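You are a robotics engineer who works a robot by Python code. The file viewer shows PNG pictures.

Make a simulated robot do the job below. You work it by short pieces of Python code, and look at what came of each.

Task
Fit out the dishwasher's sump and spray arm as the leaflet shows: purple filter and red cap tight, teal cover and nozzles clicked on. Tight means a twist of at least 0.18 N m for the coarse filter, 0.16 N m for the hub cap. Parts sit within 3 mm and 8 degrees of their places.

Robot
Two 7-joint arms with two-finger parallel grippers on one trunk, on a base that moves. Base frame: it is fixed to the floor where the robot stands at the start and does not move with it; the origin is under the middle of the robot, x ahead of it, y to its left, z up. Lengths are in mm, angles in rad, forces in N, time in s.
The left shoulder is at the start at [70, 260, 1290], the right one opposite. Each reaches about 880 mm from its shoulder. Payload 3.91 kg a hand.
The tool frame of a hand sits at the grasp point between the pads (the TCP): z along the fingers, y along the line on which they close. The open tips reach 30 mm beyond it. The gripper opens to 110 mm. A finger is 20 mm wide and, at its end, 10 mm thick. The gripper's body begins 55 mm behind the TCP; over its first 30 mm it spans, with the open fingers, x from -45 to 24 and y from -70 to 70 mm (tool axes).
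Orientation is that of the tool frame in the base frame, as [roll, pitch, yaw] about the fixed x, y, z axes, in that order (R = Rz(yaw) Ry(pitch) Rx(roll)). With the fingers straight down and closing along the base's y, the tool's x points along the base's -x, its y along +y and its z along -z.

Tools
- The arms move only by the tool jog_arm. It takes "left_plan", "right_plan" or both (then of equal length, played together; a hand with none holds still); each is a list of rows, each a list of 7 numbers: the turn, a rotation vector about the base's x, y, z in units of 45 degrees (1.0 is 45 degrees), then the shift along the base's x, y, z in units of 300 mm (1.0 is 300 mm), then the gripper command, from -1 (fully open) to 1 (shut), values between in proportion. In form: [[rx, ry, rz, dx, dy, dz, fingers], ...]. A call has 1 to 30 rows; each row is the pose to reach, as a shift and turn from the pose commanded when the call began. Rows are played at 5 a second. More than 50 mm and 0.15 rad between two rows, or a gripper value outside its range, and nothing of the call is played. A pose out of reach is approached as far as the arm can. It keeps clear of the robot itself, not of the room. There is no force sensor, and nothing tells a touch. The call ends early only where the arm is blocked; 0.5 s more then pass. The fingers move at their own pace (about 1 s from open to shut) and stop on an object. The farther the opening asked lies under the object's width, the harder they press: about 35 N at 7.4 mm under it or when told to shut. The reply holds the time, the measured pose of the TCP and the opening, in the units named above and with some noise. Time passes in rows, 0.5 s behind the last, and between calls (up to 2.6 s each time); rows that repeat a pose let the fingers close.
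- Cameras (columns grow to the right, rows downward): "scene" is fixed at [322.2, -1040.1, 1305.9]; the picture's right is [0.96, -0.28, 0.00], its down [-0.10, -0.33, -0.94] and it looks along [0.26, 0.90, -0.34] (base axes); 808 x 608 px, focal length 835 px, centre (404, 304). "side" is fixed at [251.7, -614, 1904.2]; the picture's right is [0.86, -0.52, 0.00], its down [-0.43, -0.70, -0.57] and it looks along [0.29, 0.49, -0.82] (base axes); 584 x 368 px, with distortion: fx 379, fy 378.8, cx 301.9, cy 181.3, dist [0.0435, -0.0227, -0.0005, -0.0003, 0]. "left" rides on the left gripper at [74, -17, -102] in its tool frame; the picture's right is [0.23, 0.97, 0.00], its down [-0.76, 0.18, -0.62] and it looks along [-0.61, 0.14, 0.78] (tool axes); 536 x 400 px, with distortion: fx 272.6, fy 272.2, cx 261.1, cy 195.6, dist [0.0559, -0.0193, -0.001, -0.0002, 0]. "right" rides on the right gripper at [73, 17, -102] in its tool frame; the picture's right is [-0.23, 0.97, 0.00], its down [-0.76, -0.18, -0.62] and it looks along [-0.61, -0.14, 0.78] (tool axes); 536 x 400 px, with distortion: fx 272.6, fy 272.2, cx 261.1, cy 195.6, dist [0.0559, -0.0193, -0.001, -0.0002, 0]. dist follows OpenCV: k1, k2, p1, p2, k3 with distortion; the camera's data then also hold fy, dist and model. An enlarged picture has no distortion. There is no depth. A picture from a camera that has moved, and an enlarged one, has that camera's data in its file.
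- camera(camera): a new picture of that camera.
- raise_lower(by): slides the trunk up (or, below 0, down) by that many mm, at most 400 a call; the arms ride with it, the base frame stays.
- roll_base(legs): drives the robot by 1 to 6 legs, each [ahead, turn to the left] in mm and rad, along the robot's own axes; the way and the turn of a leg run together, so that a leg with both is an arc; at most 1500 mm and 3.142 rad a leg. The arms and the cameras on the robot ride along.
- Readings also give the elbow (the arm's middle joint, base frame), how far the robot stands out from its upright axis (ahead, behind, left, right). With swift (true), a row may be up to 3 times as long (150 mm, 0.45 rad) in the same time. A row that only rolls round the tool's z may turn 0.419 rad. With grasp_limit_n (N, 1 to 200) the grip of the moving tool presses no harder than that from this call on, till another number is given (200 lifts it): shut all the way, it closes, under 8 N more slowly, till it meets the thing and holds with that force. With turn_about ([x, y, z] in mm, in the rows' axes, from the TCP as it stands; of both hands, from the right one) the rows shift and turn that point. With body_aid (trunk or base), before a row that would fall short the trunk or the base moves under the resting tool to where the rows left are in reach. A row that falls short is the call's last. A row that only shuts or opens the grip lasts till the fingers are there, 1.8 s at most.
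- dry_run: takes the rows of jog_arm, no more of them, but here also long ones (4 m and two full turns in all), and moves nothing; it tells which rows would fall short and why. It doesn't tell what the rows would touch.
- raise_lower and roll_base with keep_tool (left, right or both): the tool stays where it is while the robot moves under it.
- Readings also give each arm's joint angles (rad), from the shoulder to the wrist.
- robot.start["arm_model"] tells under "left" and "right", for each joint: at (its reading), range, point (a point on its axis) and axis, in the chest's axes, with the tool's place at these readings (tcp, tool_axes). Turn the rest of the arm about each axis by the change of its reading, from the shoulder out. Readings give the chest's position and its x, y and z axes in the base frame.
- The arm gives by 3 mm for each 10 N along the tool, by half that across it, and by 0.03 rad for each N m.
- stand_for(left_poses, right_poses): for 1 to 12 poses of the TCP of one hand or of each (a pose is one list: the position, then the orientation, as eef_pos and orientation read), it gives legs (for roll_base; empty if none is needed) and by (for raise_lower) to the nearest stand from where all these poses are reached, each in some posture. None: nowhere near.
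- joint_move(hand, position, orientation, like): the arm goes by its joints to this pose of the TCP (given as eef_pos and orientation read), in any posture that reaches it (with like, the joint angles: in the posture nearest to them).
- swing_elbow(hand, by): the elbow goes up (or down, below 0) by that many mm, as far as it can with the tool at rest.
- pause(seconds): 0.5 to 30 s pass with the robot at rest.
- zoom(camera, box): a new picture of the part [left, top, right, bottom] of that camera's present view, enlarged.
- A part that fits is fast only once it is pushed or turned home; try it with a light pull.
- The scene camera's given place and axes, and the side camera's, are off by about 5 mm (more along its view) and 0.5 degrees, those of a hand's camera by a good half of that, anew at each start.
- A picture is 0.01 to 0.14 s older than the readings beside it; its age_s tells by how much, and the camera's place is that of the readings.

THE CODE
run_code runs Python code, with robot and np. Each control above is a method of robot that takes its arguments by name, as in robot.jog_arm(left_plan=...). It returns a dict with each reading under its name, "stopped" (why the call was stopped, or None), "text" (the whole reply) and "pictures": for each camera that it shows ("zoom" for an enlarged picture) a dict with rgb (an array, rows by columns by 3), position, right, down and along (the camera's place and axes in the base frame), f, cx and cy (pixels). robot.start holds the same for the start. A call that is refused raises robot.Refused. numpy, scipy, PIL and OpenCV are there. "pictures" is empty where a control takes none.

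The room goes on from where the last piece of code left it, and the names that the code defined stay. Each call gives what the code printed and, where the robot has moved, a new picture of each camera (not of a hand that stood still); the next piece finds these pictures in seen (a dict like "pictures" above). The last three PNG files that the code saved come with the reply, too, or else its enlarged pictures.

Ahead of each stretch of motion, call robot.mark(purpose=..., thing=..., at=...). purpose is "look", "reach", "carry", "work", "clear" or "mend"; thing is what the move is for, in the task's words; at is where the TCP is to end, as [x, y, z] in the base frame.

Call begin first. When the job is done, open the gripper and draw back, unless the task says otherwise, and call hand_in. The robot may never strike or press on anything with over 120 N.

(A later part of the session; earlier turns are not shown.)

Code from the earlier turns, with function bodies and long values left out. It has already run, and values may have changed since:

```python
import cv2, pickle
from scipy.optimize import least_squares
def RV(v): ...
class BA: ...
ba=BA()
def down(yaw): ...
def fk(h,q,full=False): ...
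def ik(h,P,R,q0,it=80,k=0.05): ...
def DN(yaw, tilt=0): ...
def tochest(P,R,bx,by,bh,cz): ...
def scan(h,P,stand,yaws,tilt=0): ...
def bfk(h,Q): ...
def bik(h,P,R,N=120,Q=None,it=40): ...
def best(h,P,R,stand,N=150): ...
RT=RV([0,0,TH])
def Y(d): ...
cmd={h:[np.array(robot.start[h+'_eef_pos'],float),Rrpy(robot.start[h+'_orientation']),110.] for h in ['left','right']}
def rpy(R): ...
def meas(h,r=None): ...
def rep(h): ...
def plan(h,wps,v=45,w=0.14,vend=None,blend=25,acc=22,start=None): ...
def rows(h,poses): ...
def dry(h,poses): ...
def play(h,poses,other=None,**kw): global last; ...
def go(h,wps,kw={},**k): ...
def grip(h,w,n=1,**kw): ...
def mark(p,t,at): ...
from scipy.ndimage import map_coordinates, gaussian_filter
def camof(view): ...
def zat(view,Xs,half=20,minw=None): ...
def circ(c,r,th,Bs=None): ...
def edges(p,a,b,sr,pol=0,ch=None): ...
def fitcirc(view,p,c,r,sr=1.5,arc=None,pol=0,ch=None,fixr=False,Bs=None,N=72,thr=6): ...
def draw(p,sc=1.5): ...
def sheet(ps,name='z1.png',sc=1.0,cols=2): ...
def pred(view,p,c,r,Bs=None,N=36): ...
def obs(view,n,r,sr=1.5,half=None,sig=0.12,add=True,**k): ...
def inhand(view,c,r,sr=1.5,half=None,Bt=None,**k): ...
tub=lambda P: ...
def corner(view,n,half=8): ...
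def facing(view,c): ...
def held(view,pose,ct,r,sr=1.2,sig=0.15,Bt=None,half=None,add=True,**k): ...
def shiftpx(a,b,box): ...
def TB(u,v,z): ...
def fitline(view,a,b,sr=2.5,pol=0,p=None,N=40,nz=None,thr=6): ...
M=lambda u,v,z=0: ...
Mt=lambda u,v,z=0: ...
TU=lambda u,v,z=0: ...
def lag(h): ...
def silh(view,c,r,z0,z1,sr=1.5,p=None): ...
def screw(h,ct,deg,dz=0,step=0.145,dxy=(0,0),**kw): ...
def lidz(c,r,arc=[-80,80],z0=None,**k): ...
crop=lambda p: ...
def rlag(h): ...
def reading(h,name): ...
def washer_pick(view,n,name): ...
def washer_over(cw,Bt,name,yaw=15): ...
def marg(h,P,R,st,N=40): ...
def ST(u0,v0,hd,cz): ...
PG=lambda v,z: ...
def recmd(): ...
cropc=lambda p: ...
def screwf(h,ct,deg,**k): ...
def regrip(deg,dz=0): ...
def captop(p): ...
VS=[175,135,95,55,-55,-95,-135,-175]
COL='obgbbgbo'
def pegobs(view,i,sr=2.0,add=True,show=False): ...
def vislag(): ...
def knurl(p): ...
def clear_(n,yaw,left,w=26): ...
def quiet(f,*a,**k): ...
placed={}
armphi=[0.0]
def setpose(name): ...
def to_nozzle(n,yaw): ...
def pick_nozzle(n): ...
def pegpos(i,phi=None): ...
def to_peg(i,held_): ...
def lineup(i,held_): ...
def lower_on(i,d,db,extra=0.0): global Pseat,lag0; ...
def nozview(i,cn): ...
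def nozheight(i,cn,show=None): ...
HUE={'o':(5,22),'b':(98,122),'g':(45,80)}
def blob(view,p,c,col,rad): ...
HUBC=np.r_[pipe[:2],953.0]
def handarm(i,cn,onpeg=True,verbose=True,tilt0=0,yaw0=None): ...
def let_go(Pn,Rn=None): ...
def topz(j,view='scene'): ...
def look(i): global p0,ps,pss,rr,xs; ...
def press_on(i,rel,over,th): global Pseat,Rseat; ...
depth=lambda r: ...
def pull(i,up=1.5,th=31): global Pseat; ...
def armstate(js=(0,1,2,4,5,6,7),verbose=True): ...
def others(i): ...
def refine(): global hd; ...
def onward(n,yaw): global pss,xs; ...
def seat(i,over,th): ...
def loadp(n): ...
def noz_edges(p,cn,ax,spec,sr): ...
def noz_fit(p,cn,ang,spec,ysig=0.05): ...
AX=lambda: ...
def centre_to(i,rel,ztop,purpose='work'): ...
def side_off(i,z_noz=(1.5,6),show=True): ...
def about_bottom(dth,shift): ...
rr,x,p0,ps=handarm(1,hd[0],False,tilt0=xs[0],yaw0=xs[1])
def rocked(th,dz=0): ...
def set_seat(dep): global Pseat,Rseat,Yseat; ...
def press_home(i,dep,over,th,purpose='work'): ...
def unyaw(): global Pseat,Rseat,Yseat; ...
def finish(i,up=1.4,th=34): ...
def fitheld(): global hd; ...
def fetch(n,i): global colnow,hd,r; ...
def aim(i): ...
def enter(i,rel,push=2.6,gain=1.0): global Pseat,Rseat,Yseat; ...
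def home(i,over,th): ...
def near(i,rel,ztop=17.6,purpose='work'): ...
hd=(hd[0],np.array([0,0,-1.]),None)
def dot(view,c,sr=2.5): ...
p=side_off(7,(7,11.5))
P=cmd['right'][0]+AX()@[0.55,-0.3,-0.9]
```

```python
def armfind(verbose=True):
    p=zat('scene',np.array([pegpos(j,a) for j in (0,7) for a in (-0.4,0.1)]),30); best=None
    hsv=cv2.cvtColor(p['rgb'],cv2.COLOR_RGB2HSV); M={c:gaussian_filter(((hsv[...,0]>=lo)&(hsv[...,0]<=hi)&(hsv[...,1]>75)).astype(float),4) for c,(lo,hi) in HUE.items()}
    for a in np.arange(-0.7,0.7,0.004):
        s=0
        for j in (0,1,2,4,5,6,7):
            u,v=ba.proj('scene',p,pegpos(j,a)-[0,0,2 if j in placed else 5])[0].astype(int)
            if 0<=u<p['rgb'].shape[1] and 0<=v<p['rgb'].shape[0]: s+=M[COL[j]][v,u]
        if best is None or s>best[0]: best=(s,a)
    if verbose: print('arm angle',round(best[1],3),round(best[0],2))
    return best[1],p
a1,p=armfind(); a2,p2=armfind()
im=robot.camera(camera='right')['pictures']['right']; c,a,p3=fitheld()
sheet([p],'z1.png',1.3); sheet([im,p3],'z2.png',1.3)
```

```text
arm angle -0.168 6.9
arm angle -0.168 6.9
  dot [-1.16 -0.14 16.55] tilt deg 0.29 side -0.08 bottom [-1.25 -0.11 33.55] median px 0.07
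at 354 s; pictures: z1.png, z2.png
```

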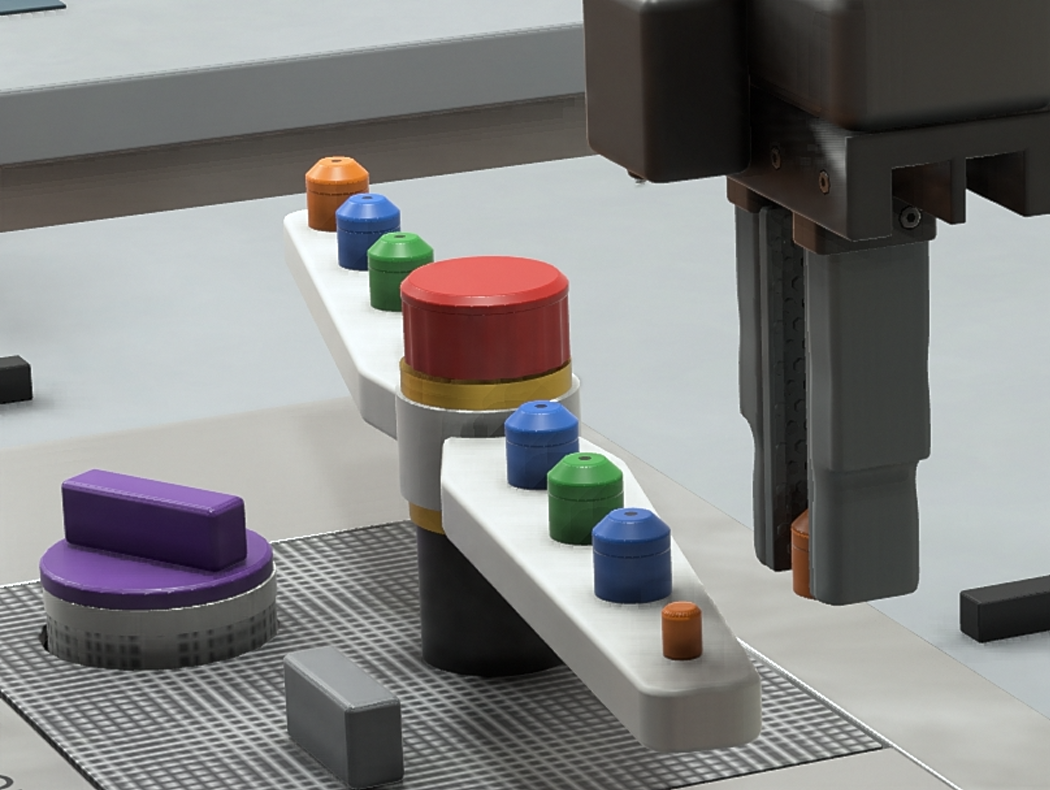

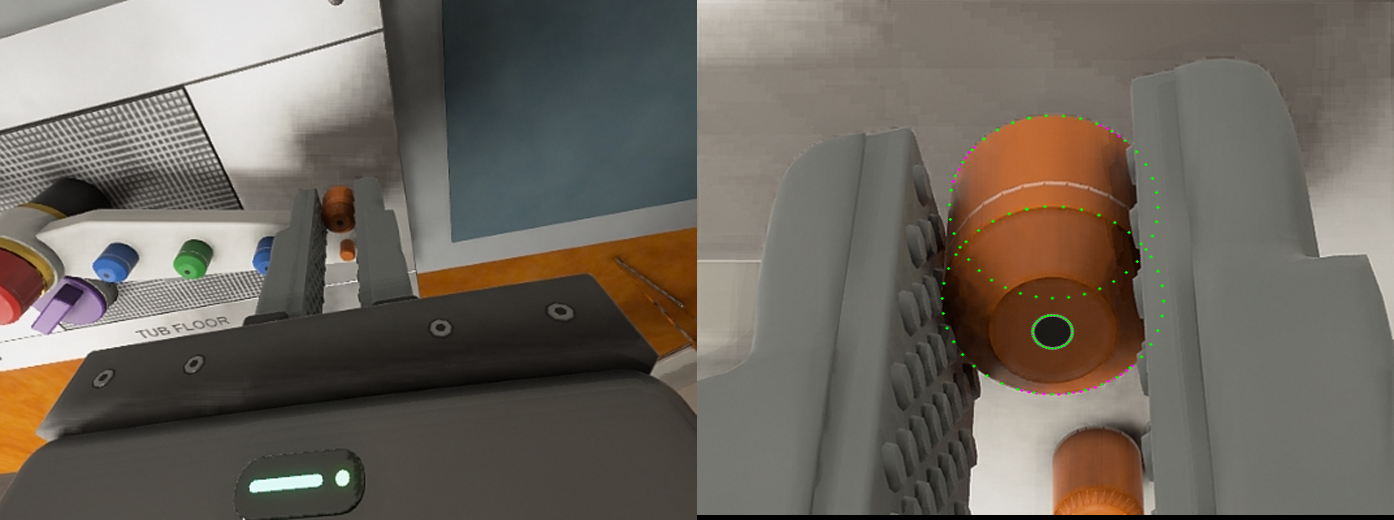

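```python
def armstate(js=(0,1,2,4,5,6,7),verbose=True):
    O=[];ps=[];x0=np.array([0,armphi[0]*1000,0,0])
    for grp in ([j for j in js if j<4],[j for j in js if j>=4]):
        if not grp: continue
        p=zat('scene',np.array([pegpos(j) for j in grp]),28); ps.append(p)
        for j in grp:
            dz=5 if j not in placed else 2.2; c=pegpos(j,0)-[0,0,dz]; b=blob('scene',p,pegpos(j)-[0,0,dz],COL[j],14)
            if b is not None and (68<b[1]<95 if j not in placed else 245<b[1]<320): O.append((j,c,p,b[0],b[1]))
            elif b is not None and verbose: print('  skip',j,round(b[1]))
    def res(x):
        Rm=RT@RV([0,0,x[1]/1000])@RV([x[0]/1000,0,0])@RT.T
        return np.concatenate([(ba.proj('scene',p,HUBC+Rm@(c-HUBC)+RT@[x[2],0,x[3]])[0]-uv)*1150/p['f'] for j,c,p,uv,a in O]+[[(x[2]+0.1)*0.4,(x[3]-0.05)*0.3]])
    so=least_squares(res,x0,loss='soft_l1',f_scale=0.2); x=so.x
    if verbose: print('  arm tilt mrad (+: left end up) %.1f yaw %.1f du %.2f dz %.2f'%tuple(x),'areas',{o[0]:round(o[4]) for o in O},'res',np.abs(so.fun).max().round(2))
    return x,ps
armphi[0]=a2; xs,pss=armstate(); armphi[0]=xs[1]/1000
Rz=RV([0,0,armphi[0]-0.0033]); P0=cmd['right'][0].copy(); R0=cmd['right'][1]
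Pq=HUBC+Rz@(P0-HUBC)+RT@[xs[2],0,0]+[0,0,3.4]
pl=plan('right',[(P0+[0,0,6]+(Pq-P0)*[.1,.1,0],None,None,6),(Pq+[0,0,5],Rz@R0,None,14),(Pq,None,None,4)],blend=4,v=14,vend=1.5)
if dry('right',pl+plan('right',[(Pq-[0,0,25],)],start=pl[-1])):
    mark('mend','nozzle',Pq); play('right',pl)
    others=lambda i:tuple(j for j in (0,1,2,4,5,6,7) if j!=i and (j!=i-1 or armphi[0]<-0.1))
    r=look(7); p=side_off(7,(8,13)); sheet([p0,p],'z1.png')
```

```text
skip 0 244
  skip 1 230
  skip 2 217
  skip 5 242
  arm tilt mrad (+: left end up) 5.2 yaw -172.1 du -1.14 dz 0.92 areas {4: 247, 6: 273, 7: 83} res 0.41
dry 7 every row is in reach
right pos [ 519.2  -87.9 1004.7] err [0.24 0.58 1.19] rot err mrad [-1.7  1.9 -1.2] w 14.8 q [ 1.5   0.6  -2.03  2.32 -1.23 -0.38  0.46] chest z 1386.6 t 355.4 
  skip 0 245
  skip 1 229
  skip 2 217
  skip 5 213
  skip 6 108
  arm tilt mrad (+: left end up) -11.5 yaw -192.0 du -0.10 dz 0.05 areas {4: 247} res 0.0
  lag 1.19 cmd-seat 14.90 in hand 16.21 nozzle top - peg top [-0.59 -1.05 19.23] tilt -4 yaw -177 hand off [-0.44 -0.15  0.14] marks [4, 5, 6] res 0.8
[-0.79 -0.78  0.77 -0.85 -0.82 -0.8  -0.96 -1.51 -1.55 -1.56] [2. 2. 1. 1. 1. 2. 2. 2. 3. 3.]
[0.8  1.45 1.46 1.45 1.44 0.86 0.85 1.43 1.44 1.43] [3. 4. 4. 4. 4. 6. 5. 5. 5. 5.]
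[-0.36 -0.35 -0.35 -0.35 -0.34 -0.33 -0.32 -0.31 -0.33 -0.33] [38. 38. 38. 38. 37. 37. 36. 35. 35. 35.]
peg 0.2995946524528864 grow 1.134282438177312 nozzle -0.3371554947584347 dir [ 0.91 -0.41  0.  ]
at 355 s; pictures: scene, right, side, z1.png
```

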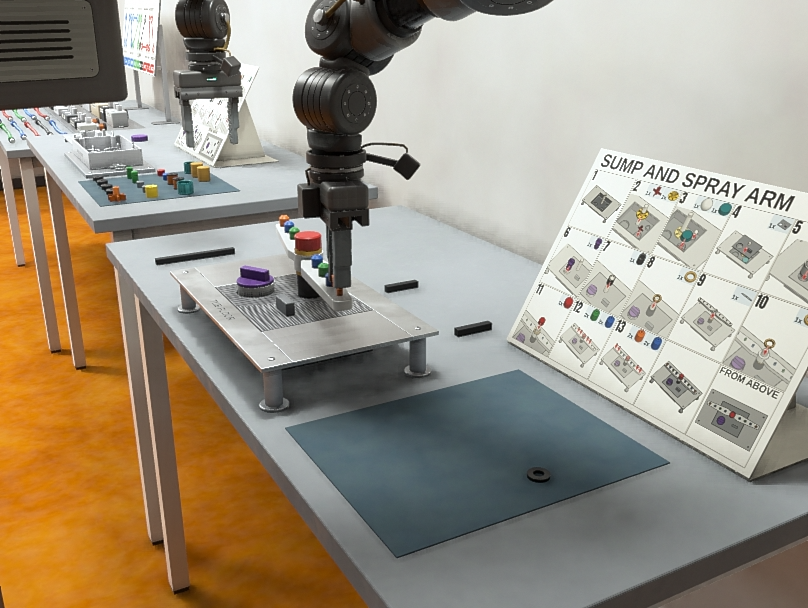

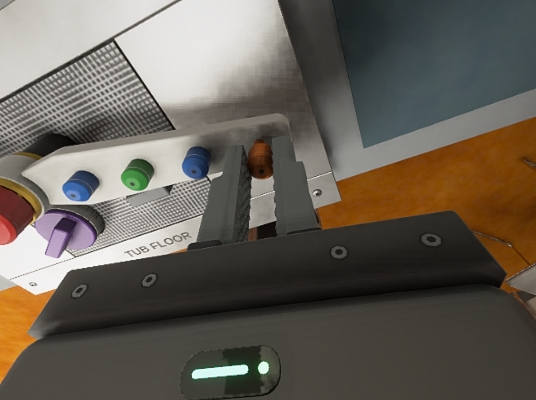

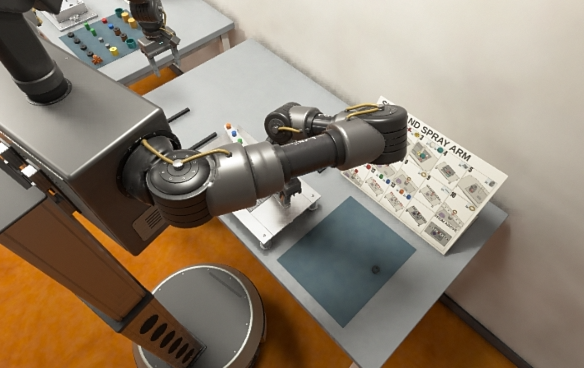

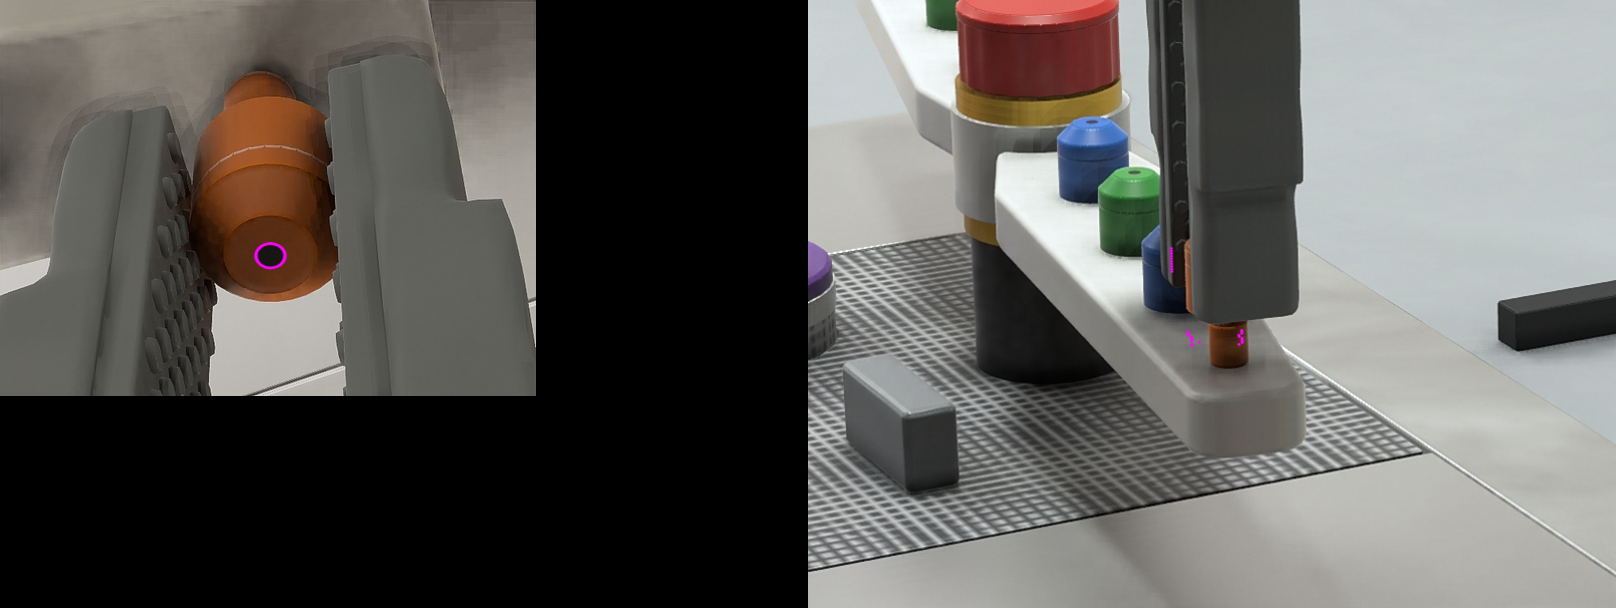

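```python
def sdot(c):
    p=zat('scene',c,15); R,t=ba.cam('scene'); k=p['f']/((c-t)@R)[2]; uv=ba.proj('scene',p,c)[0]
    g=p['rgb'].astype(np.float32); g=g.max(2)+(g.max(2)-g.min(2)); s=gaussian_filter(g,(0.2*k,0.7*k))-gaussian_filter(g,(0.6*k,2.0*k))
    inside=gaussian_filter((p['rgb'].max(2).astype(float)-p['rgb'].min(2)>45)*1.,(1.0*k,2.5*k))
    yy,xx=np.mgrid[:g.shape[0],:g.shape[1]]; s[(abs(xx-uv[0])>4*k)|(abs(yy-uv[1])>2.5*k)|(inside<0.5)]=1e9; j,i=np.unravel_index(s.argmin(),s.shape)
    if s[j,i]>-15: return None,p
    w=np.maximum(0,0.5*s[j,i]-s)*((abs(xx-i)<2*k)&(abs(yy-j)<0.8*k)); uv=np.array([(w*xx).sum(),(w*yy).sum()])/w.sum()+0.5
    p['marks']=[uv[None]]; return uv,p
XS=np.array([0,-170.,0,0])
def armstate(js=(0,1,2,4,5,6,7),verbose=True,guess=None):
    global XS
    x0=XS.copy() if guess is None else np.array(guess,float); O=[]; ps=[]
    W=lambda x,j:HUBC+RT@RV([0,0,x[1]/1000])@RV([x[0]/1000,0,0])@[0,VS[j],975.35-HUBC[2]]+RT@[x[2],0,x[3]]
    for j in js:
        if j not in placed: continue
        uv,p=sdot(W(x0,j)); ps.append(p)
        if uv is not None: O.append((j,p,uv))
    def res(x): return np.concatenate([(ba.proj('scene',p,W(x,j))[0]-uv)*1150/p['f'] for j,p,uv in O]+[[(x[2]+0.1)*0.3,(x[3]-0.1)*0.2]])
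    so=least_squares(res,x0,loss='soft_l1',f_scale=0.15); XS=x=so.x
    if verbose: print('  arm tilt mrad (+: left end up) %.1f yaw %.1f du %.2f dz %.2f'%tuple(x),'dots',[o[0] for o in O],'res',np.abs(so.fun).max().round(2))
    return x,ps
others=lambda i:(0,1,2,4,5)
r=look(7); armphi[0]=xs[1]/1000; p=side_off(7,(8,13)); d,db,pT,cn2=lineup(7,hd); print(AX().T@db if db is not None else None); sheet(pss+[p],'z1.png',0.7,3)
```

```text
arm tilt mrad (+: left end up) -1.2 yaw -175.0 du -0.24 dz 0.03 dots [0, 1, 2, 4, 5] res 0.13
  lag 1.19 cmd-seat 14.90 in hand 16.21 nozzle top - peg top [-0.53 -1.12 19.57] tilt -0 yaw -175 hand off [-0.2  -0.34 -0.04] marks [4, 5, 6] res 0.9
[0.03 0.04 0.05 0.06 0.06 0.05 0.05 0.05 0.06 0.08] [38. 37. 36. 36. 34. 35. 36. 35. 36. 35.]
[-0.26 -0.25 -0.24 -0.24 -0.24 -0.28 -0.31 -0.32 -0.32 -0.31] [41. 43. 42. 41. 38. 36. 35. 35. 38. 39.]
[-0.53 -0.57 -0.55 -0.55 -0.59 -0.59 -0.59 -0.6  -0.58 -0.57] [72. 62. 60. 60. 66. 67. 65. 73. 72. 71.]
peg -0.10682317048570923 grow -0.160338166423744 nozzle -0.5752532568072571 dir [ 0.91 -0.41  0.  ]
marks [4, 5, 6] res 0.7 arm mrad -175.0 in hand [-0.97 -0.08 16.21] nozzle-peg (tub axes) [-0.77 -1.02  2.59] by peg foot [-0.53 -1.1   2.59]
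[-0.33 -1.17  2.59]
at 355 s; pictures: z1.png
```

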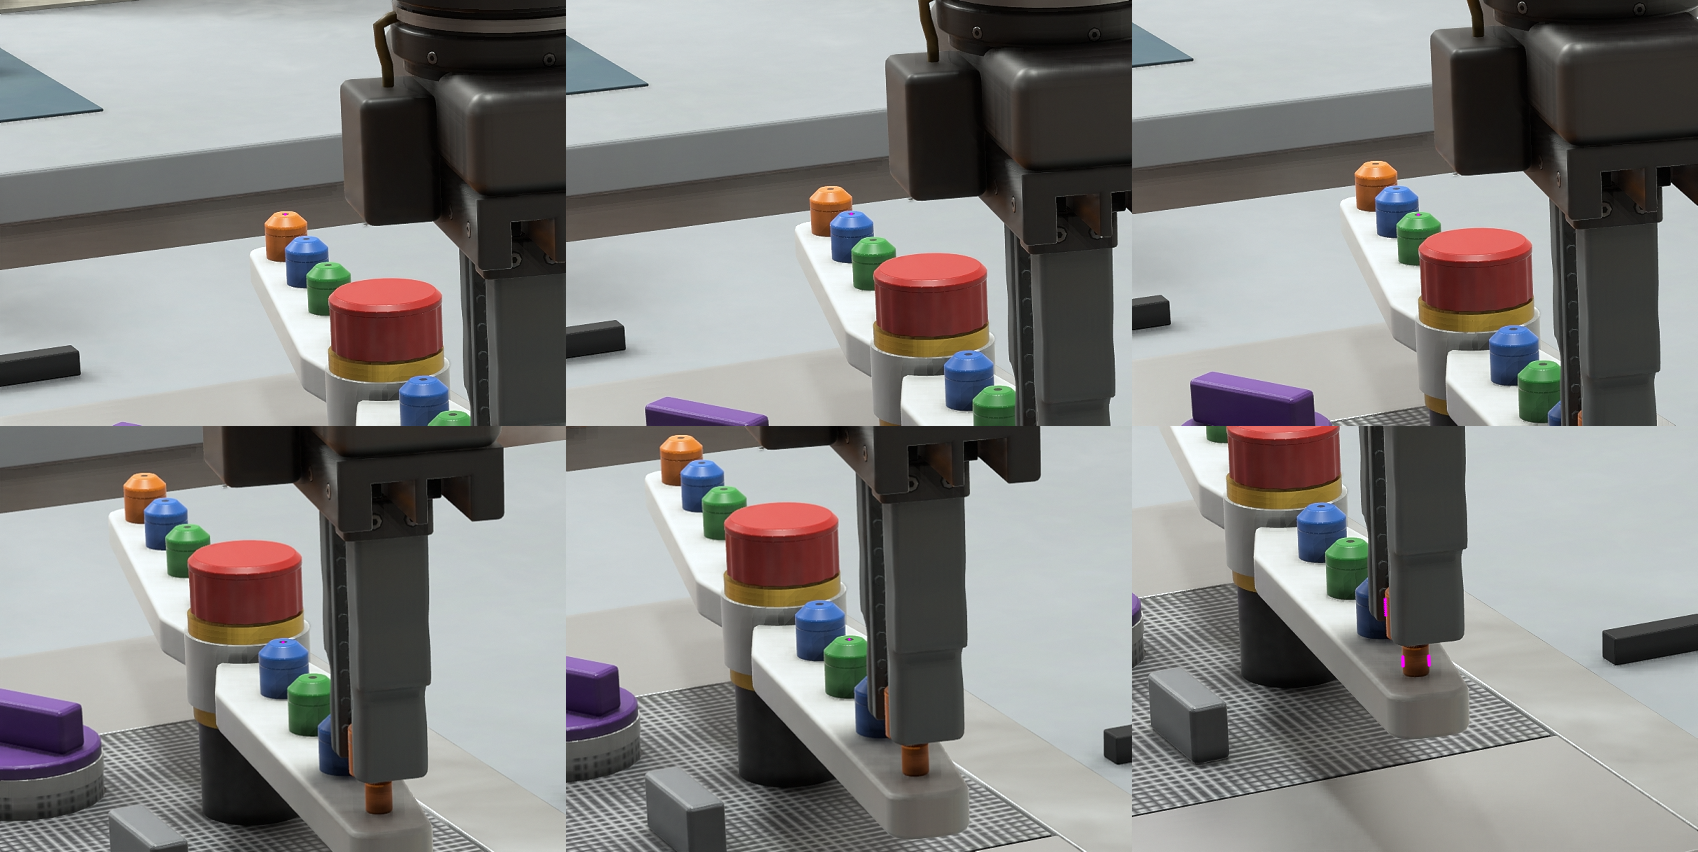

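```python
P=cmd['right'][0]+AX()@[0.8,0.92,-0.8]; mark('mend','nozzle',P); go('right',[(P,None,None,1.0)],vend=1.0)
r=look(7); p=side_off(7,(7,12)); sheet([p0,p],'z1.png')
```

```text
right pos [ 519.9  -88.1 1004.7] err [ 0.18 -0.57  1.99] rot err mrad [-1.7  1.9  0.8] w 14.8 q [ 1.5   0.6  -2.02  2.32 -1.23 -0.37  0.46] chest z 1386.6 t 356.0 
  arm tilt mrad (+: left end up) -1.2 yaw -175.2 du -0.26 dz 0.03 dots [0, 1, 2, 4, 5] res 0.12
  lag 1.99 cmd-seat 14.10 in hand 16.21 nozzle top - peg top [ 0.54 -0.51 19.6 ] tilt 0 yaw -175 hand off [ 0.12 -0.13  0.12] marks [4, 5, 6] res 0.7
[0.1  0.11 0.11 0.11 0.12 0.12 0.12 0.14 0.16 0.16] [38. 37. 36. 34. 34. 34. 33. 34. 33. 33.]
[-0.19 -0.18 -0.18 -0.18 -0.18 -0.21 -0.24 -0.26 -0.27 -0.26] [42. 43. 43. 41. 39. 36. 35. 36. 37. 37.]
[0.36 0.36 0.37 0.39 0.39 0.41 0.42 0.39 0.41 0.42] [73. 74. 79. 79. 80. 79. 76. 61. 56. 57.]
peg -0.04089189247615618 grow -0.15963751650596744 nozzle 0.3915071844028514 dir [ 0.91 -0.41  0.  ]
at 356 s; pictures: scene, side, z1.png
```

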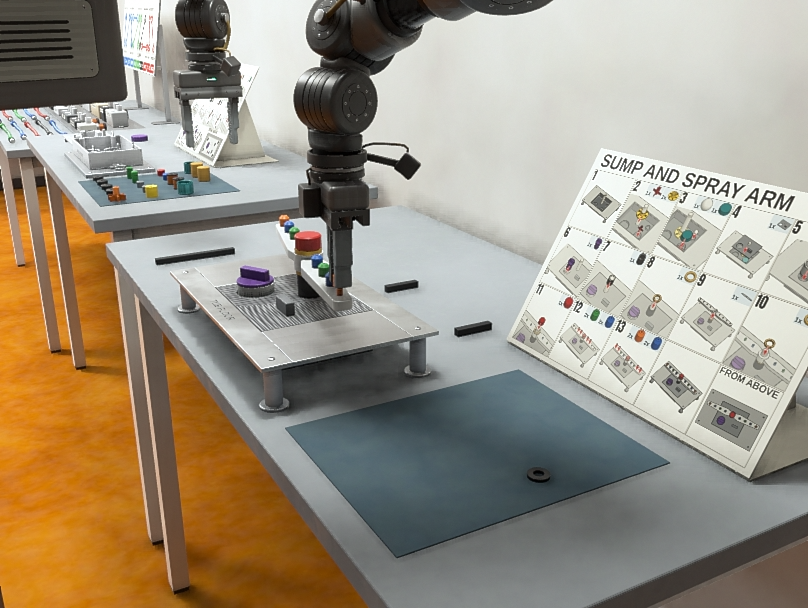

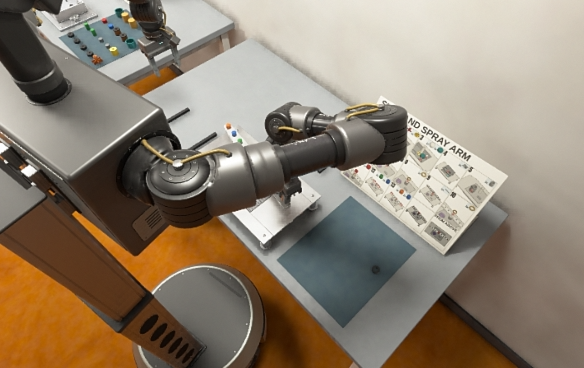

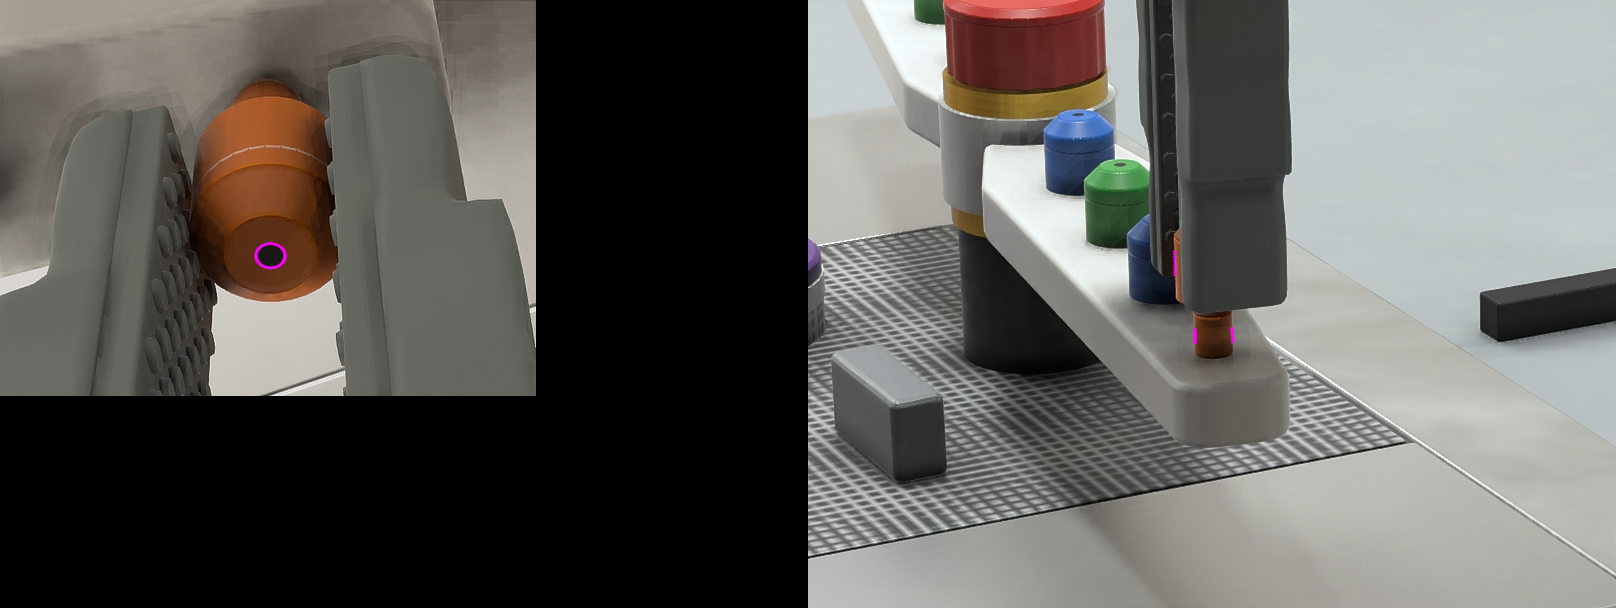

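```python
P=cmd['right'][0]+AX()@[-0.05,0.2,-1.2]; mark('mend','nozzle',P); go('right',[(P,None,None,1.0)],vend=1.0)
r=look(7); p=side_off(7,(6.5,11.5)); sheet([p0,p],'z1.png')
```

```text
right pos [ 519.8  -88.4 1003.8] err [ 0.14 -1.07  2.29] rot err mrad [ 0.5  2.  -1.3] w 14.8 q [ 1.5   0.6  -2.02  2.31 -1.23 -0.38  0.46] chest z 1386.6 t 356.5 
  arm tilt mrad (+: left end up) -1.2 yaw -175.2 du -0.26 dz 0.03 dots [0, 1, 2, 4, 5] res 0.12
  lag 2.29 cmd-seat 12.90 in hand 16.21 nozzle top - peg top [ 0.75 -0.29 18.46] tilt 1 yaw -176 hand off [ 0.24  0.05 -0.05] marks [4, 5, 6] res 0.8
[0.1  0.11 0.12 0.13 0.13 0.13 0.13 0.15 0.17 0.18] [37. 37. 35. 34. 34. 33. 34. 34. 32. 32.]
[-0.21 -0.19 -0.18 -0.18 -0.19 -0.21 -0.23 -0.26 -0.26 -0.25] [35. 38. 41. 40. 37. 36. 38. 38. 39. 39.]
[0.66 0.62 0.62 0.6  0.6  0.61 0.64 0.65 0.65 0.66] [61. 64. 65. 70. 71. 70. 73. 79. 78. 78.]
peg -0.03719498619147965 grow -0.16856506673077917 nozzle 0.6296793588608576 dir [ 0.91 -0.41  0.  ]
at 357 s; pictures: scene, side, z1.png
```

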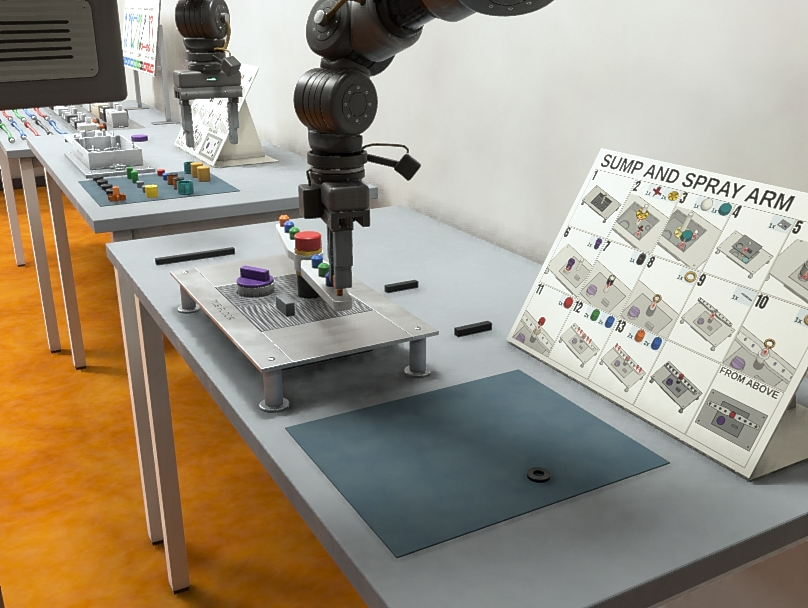

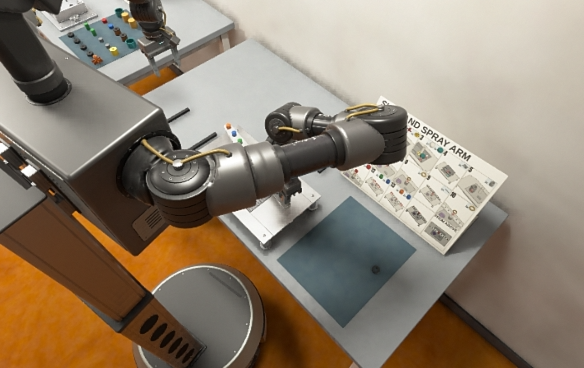

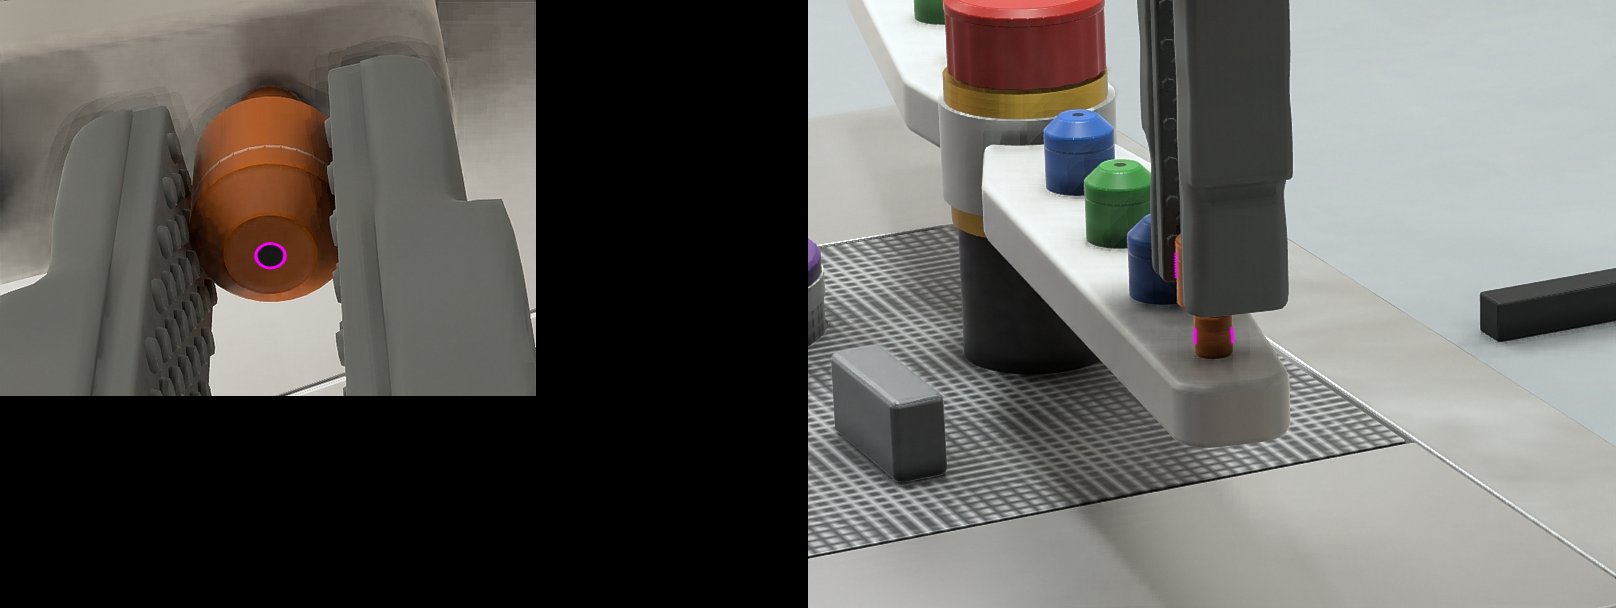

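```python
P=cmd['right'][0]+AX()@[-0.5,0.03,-0.15]; mark('mend','nozzle',P); go('right',[(P,None,None,1.0)],vend=1.0)
r=look(7); p=side_off(7,(6.5,11.5)); sheet([p0,p],'z1.png')
```

```text
right pos [ 519.3  -87.8 1003.5] err [ 0.14 -0.48  2.14] rot err mrad [0.5 2.  0.7] w 14.8 q [ 1.49  0.6  -2.02  2.31 -1.23 -0.38  0.46] chest z 1386.6 t 356.9 
  arm tilt mrad (+: left end up) -1.2 yaw -175.2 du -0.26 dz 0.03 dots [0, 1, 2, 4, 5] res 0.12
  lag 2.14 cmd-seat 12.75 in hand 16.21 nozzle top - peg top [ 0.3   0.03 18.39] tilt 1 yaw -175 hand off [ 0.32 -0.02  0.03] marks [4, 5, 6] res 0.9
[0.09 0.1  0.11 0.12 0.11 0.11 0.11 0.13 0.15 0.17] [37. 36. 36. 35. 34. 34. 35. 36. 33. 32.]
[-0.21 -0.2  -0.19 -0.19 -0.19 -0.21 -0.24 -0.26 -0.27 -0.26] [38. 39. 41. 40. 37. 36. 38. 39. 42. 40.]
[-0.1  -0.09 -0.08 -0.11 -0.09 -0.1  -0.13 -0.12 -0.13 -0.14] [75. 75. 70. 61. 60. 62. 67. 74. 67. 70.]
peg -0.0477376915541229 grow -0.16009747614113728 nozzle -0.1072279382834234 dir [ 0.91 -0.41  0.  ]
at 357 s; pictures: scene, side, z1.png
```

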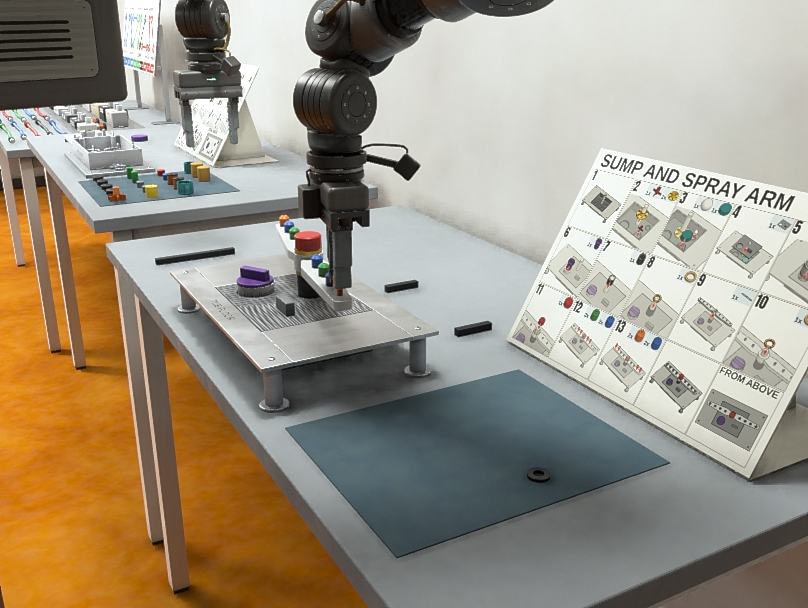

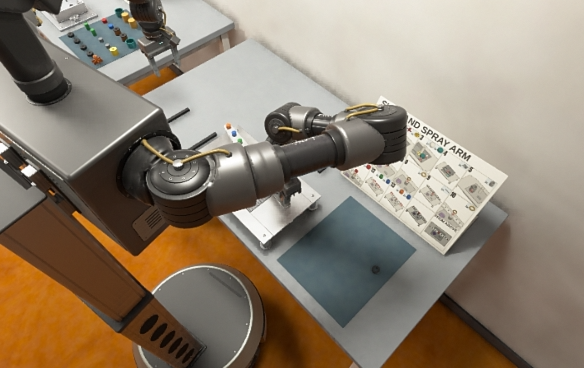

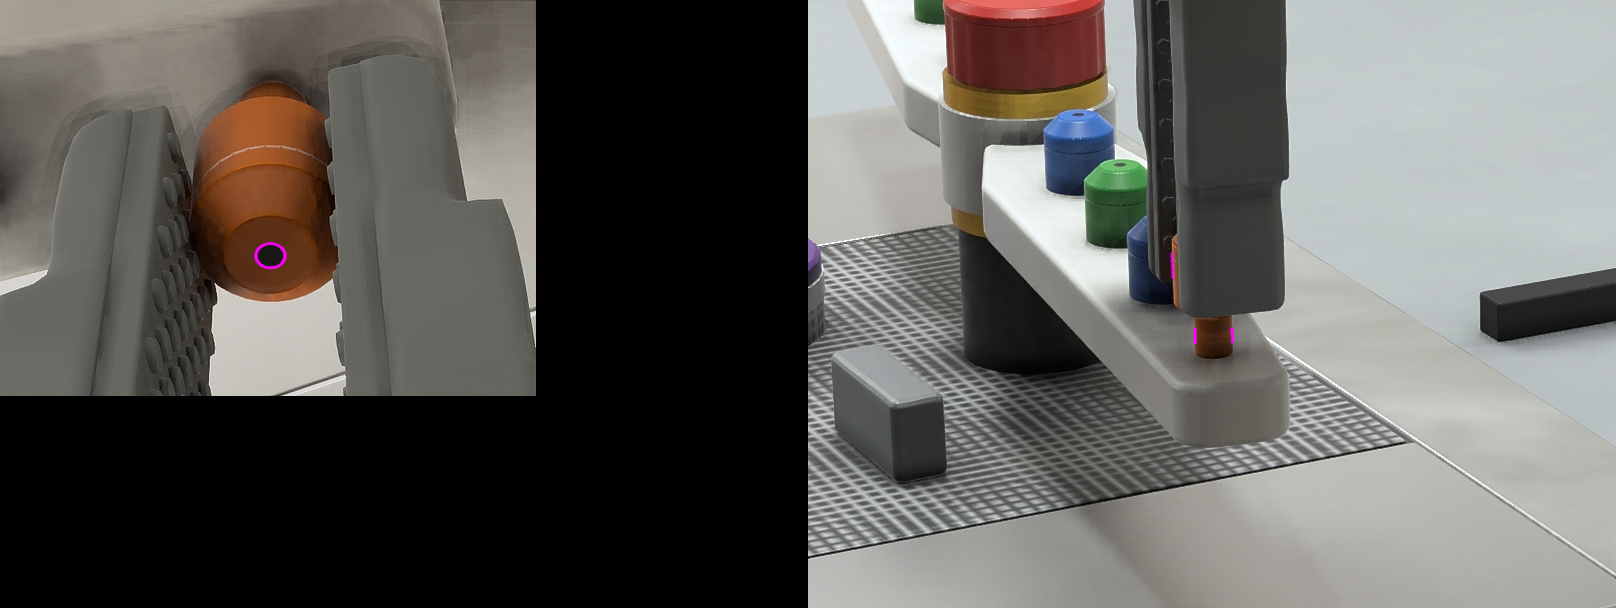

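```python
P0=cmd['right'][0].copy(); P1=P0+AX()@[-0.03,-0.15,-1.4]; P2=P0+AX()@[-0.03,-0.6,-7.6]
mark('mend','nozzle',P2); go('right',[(P1,None,None,1.5),(P2,None,None,1.5)],blend=0.3,vend=1.0)
XS=XS+[32,0,0,0.4]
try:
    r=look(7); p=side_off(7,(5,10)); sheet([p0,p],'z1.png')
except Exception as e: print('lost',e); a1,p=armfind(); sheet([p],'z1.png')
```

```text
right pos [518.5 -87.7 995.1] err [-0.65  0.22  1.34] rot err mrad [-1.7  1.9  0.8] w 14.8 q [ 1.48  0.6  -2.03  2.3  -1.23 -0.39  0.44] chest z 1386.7 t 358.4 
  arm tilt mrad (+: left end up) 27.8 yaw -177.6 du -0.00 dz 0.47 dots [0, 1, 2, 4, 5] res 0.15
  lag 1.34 cmd-seat 5.15 in hand 16.21 nozzle top - peg top [ 0.13  0.51 15.29] tilt 30 yaw -177 hand off [ 0.27 -0.11 -0.  ] marks [4, 5, 6] res 0.9
[ 0.16  0.17  0.17  0.16  0.15  0.15  0.14  0.08 -0.27 -1.38] [30. 31. 31. 32. 31. 31. 32. 27. 16. 20.]
[-0.21 -0.19 -0.17 -0.17 -0.17 -0.17 -0.17 -0.17 -0.15  0.5 ] [33. 38. 42. 45. 46. 45. 43. 39. 20.  4.]
[-0.14 -0.14 -0.11 -0.11 -0.09 -0.09 -0.12 -0.1  -0.11 -0.13] [67. 70. 71. 73. 76. 72. 59. 58. 58. 66.]
peg -0.011071045192180343 grow -0.15872838979539688 nozzle -0.1132220920242969 dir [ 0.91 -0.41  0.  ]
at 358 s; pictures: scene, right, side, z1.png
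```

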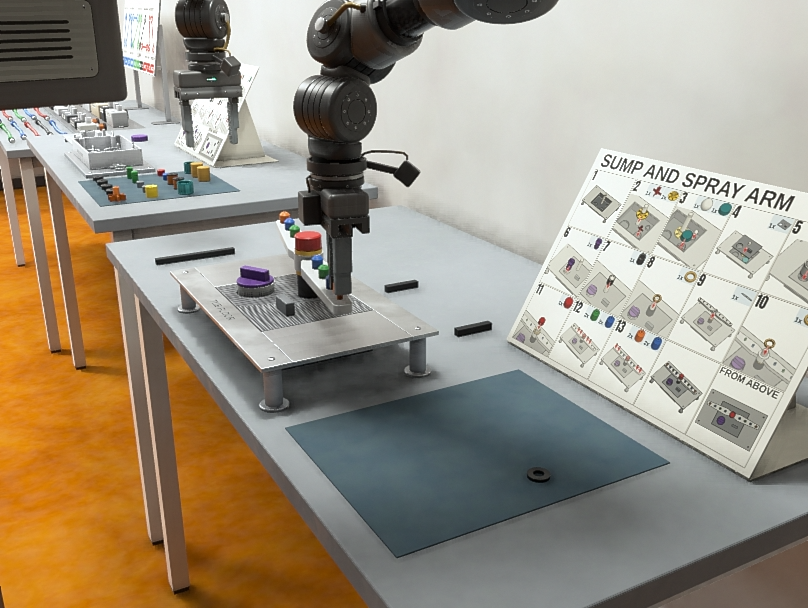

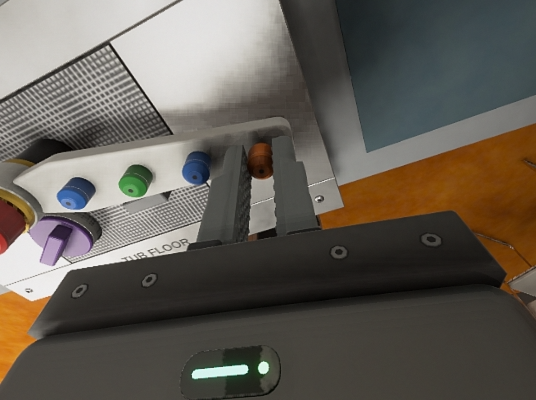

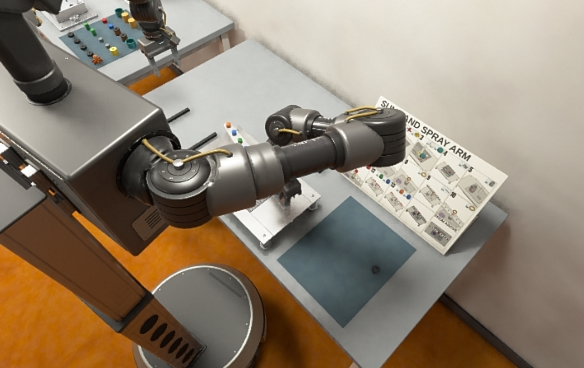

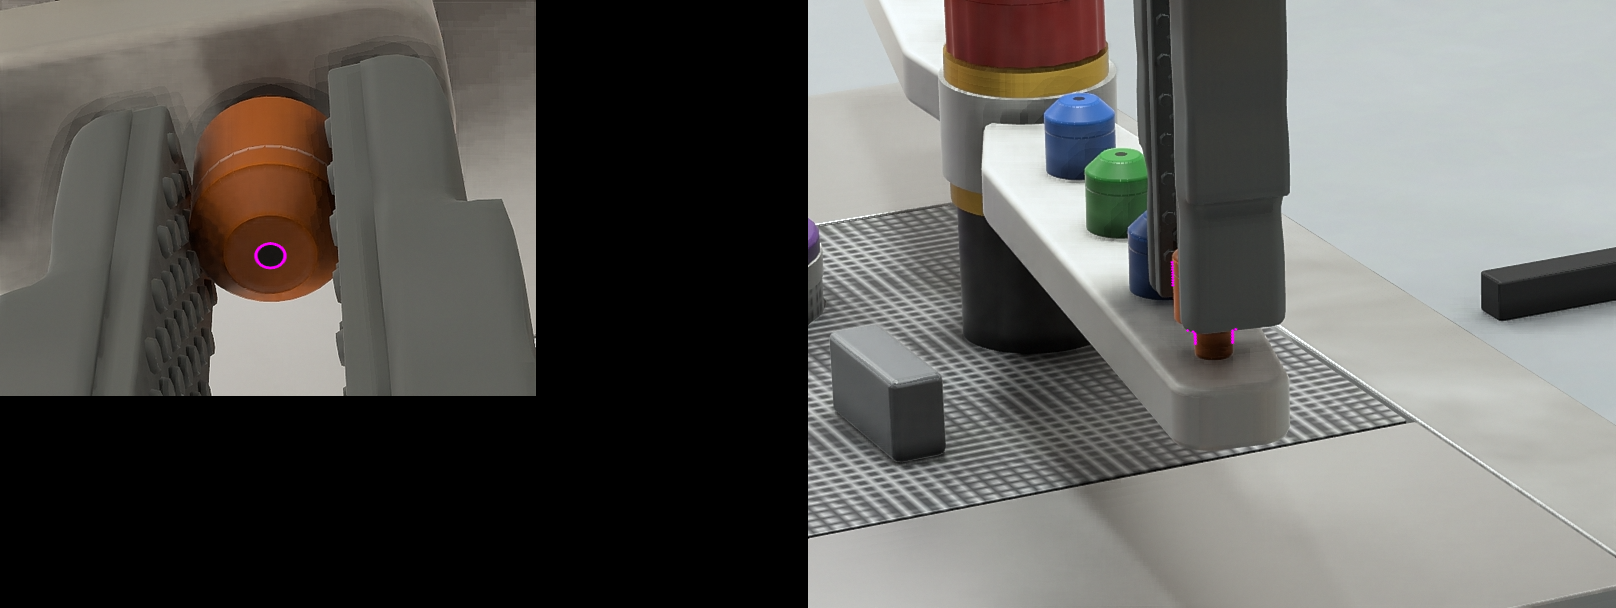

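```python
P1,R1=about_bottom(xs[0],[0,0,0]); keep=cmd['right']; cmd['right']=[P1,R1,keep[2]]; dep=depth(r); set_seat(dep); cmd['right']=keep
Pa,Ra=rocked(35,dep-6.9-1.5); Pb,Rb=rocked(46,-2.7)
mark('work','nozzle',Pb); go('right',[(Pa,Ra,None,2),(Pb,Rb,None,2.2)],blend=0.5,vend=1.5)
XS=XS+[18,0,0,0]; look(7); print(depth(rr)); sheet([p0,zat('scene',pegpos(7),22)],'z1.png')
```

```text
right pos [518.4 -88.6 985.6] err [-0.8   0.46  5.93] rot err mrad [-0.6  4.1 -0.2] w 14.8 q [ 1.43  0.65 -2.02  2.28 -1.18 -0.44  0.36] chest z 1386.4 t 361.1 
  arm tilt mrad (+: left end up) 38.6 yaw -178.5 du 0.08 dz 0.51 dots [0, 1, 2, 4, 5] res 0.12
  lag 5.93 cmd-seat -10.80 in hand 16.21 nozzle top - peg top [ 0.06 -0.1   6.83] tilt 39 yaw -178 hand off [ 0.14 -0.32  0.93] marks [5, 6] res 0.8
6.730241016290247
at 361 s; pictures: scene, right, side, z1.png
```

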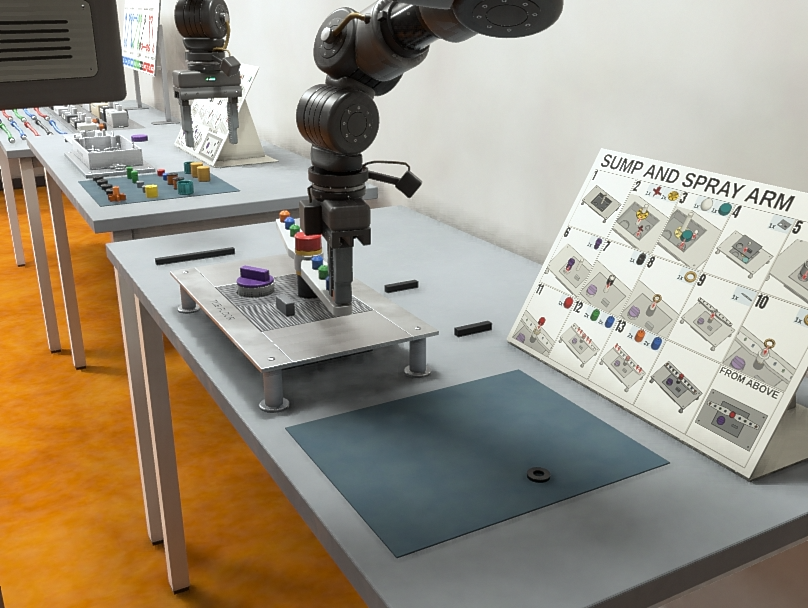

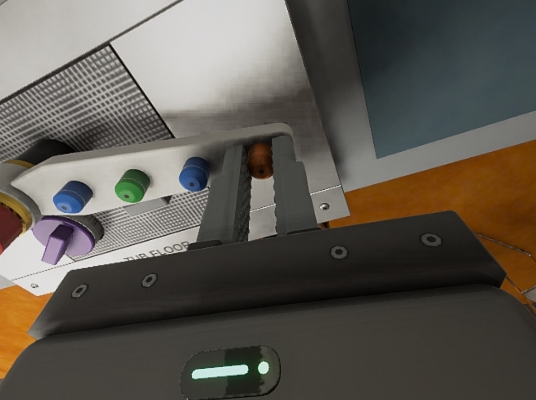

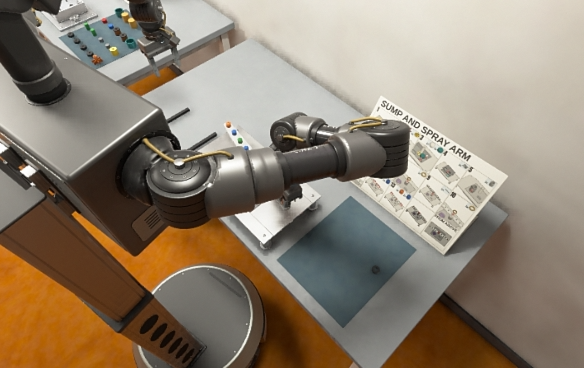

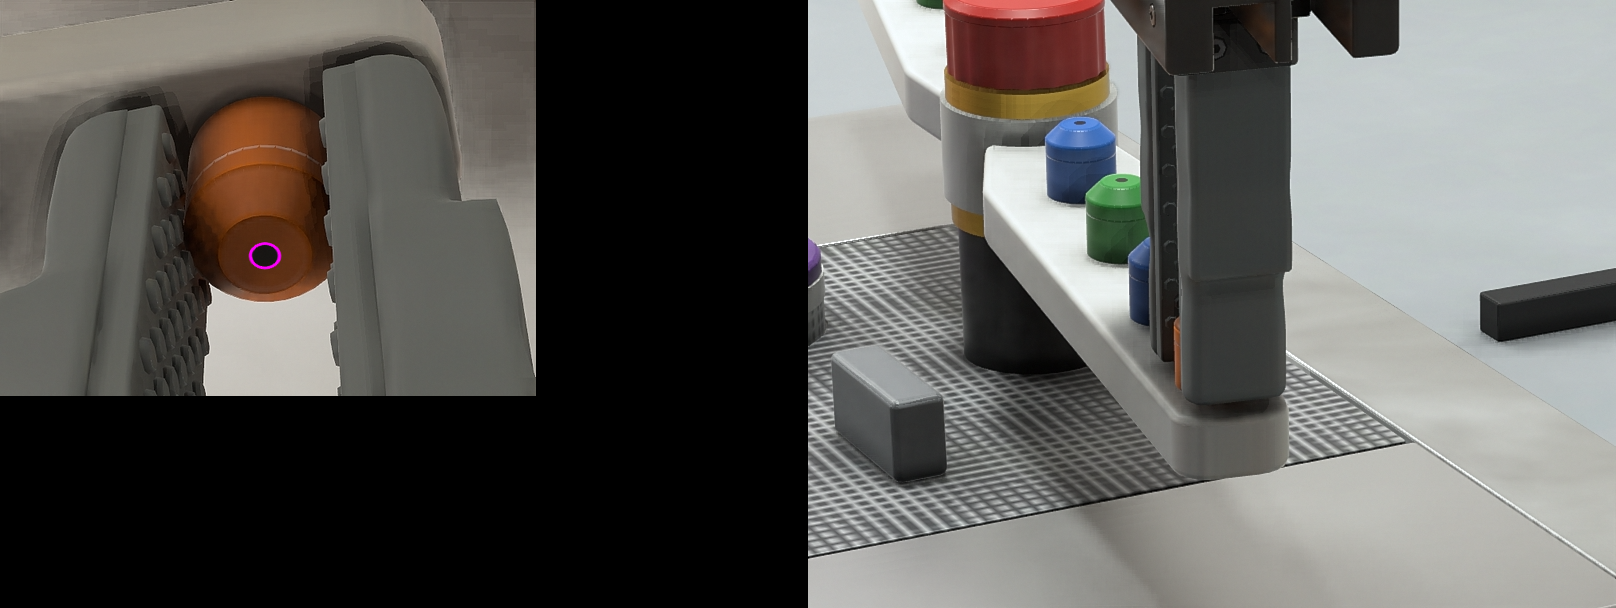

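```python
d0=depth(rr); Y0=xs[1]; PS0,RS0=Pseat.copy(),Rseat.copy(); Ys0=Yseat; wps=[rocked(12)+(None,4)]
for k in range(1,7):
    Rz=RV([0,0,-Y0/1000*k/6]); Pseat=HUBC+Rz@(PS0-HUBC); Rseat=Rz@RS0; Yseat=Ys0-Y0*k/6; wps.append(rocked(12-4*k)+(None,8))
Pa,Ra=rocked(-35,1.5); wps.append((Pa,Ra,None,3))
mark('work','nozzle',Pa); go('right',wps,blend=2,vend=1.5,v=10)
XS=np.array([-35,0,0,0.4]); armphi[0]=0; look(7); print('pressed',d0,'pulled',depth(rr)); sheet([p0,zat('scene',pegpos(7),22)],'z1.png')
```

```text
right pos [551.1 -81.5 998.5] err [1.32 0.48 0.43] rot err mrad [1.4 0.2 0.2] w 14.8 q [ 1.52  0.59 -2.03  2.2  -1.23 -0.31  0.18] chest z 1385.2 t 363.4 
  arm tilt mrad (+: left end up) -36.0 yaw 3.2 du 0.06 dz 0.57 dots [0, 1, 2, 4, 5] res 0.11
  lag 0.43 cmd-seat 7.61 in hand 16.21 nozzle top - peg top [ 0.31 -0.26  7.29] tilt -37 yaw 4 hand off [-0.18 -0.18 -0.09] marks [5, 6] res 0.1
pressed 6.730241016290247 pulled 6.79709004680941
at 363 s; pictures: scene, right, side, z1.png
```

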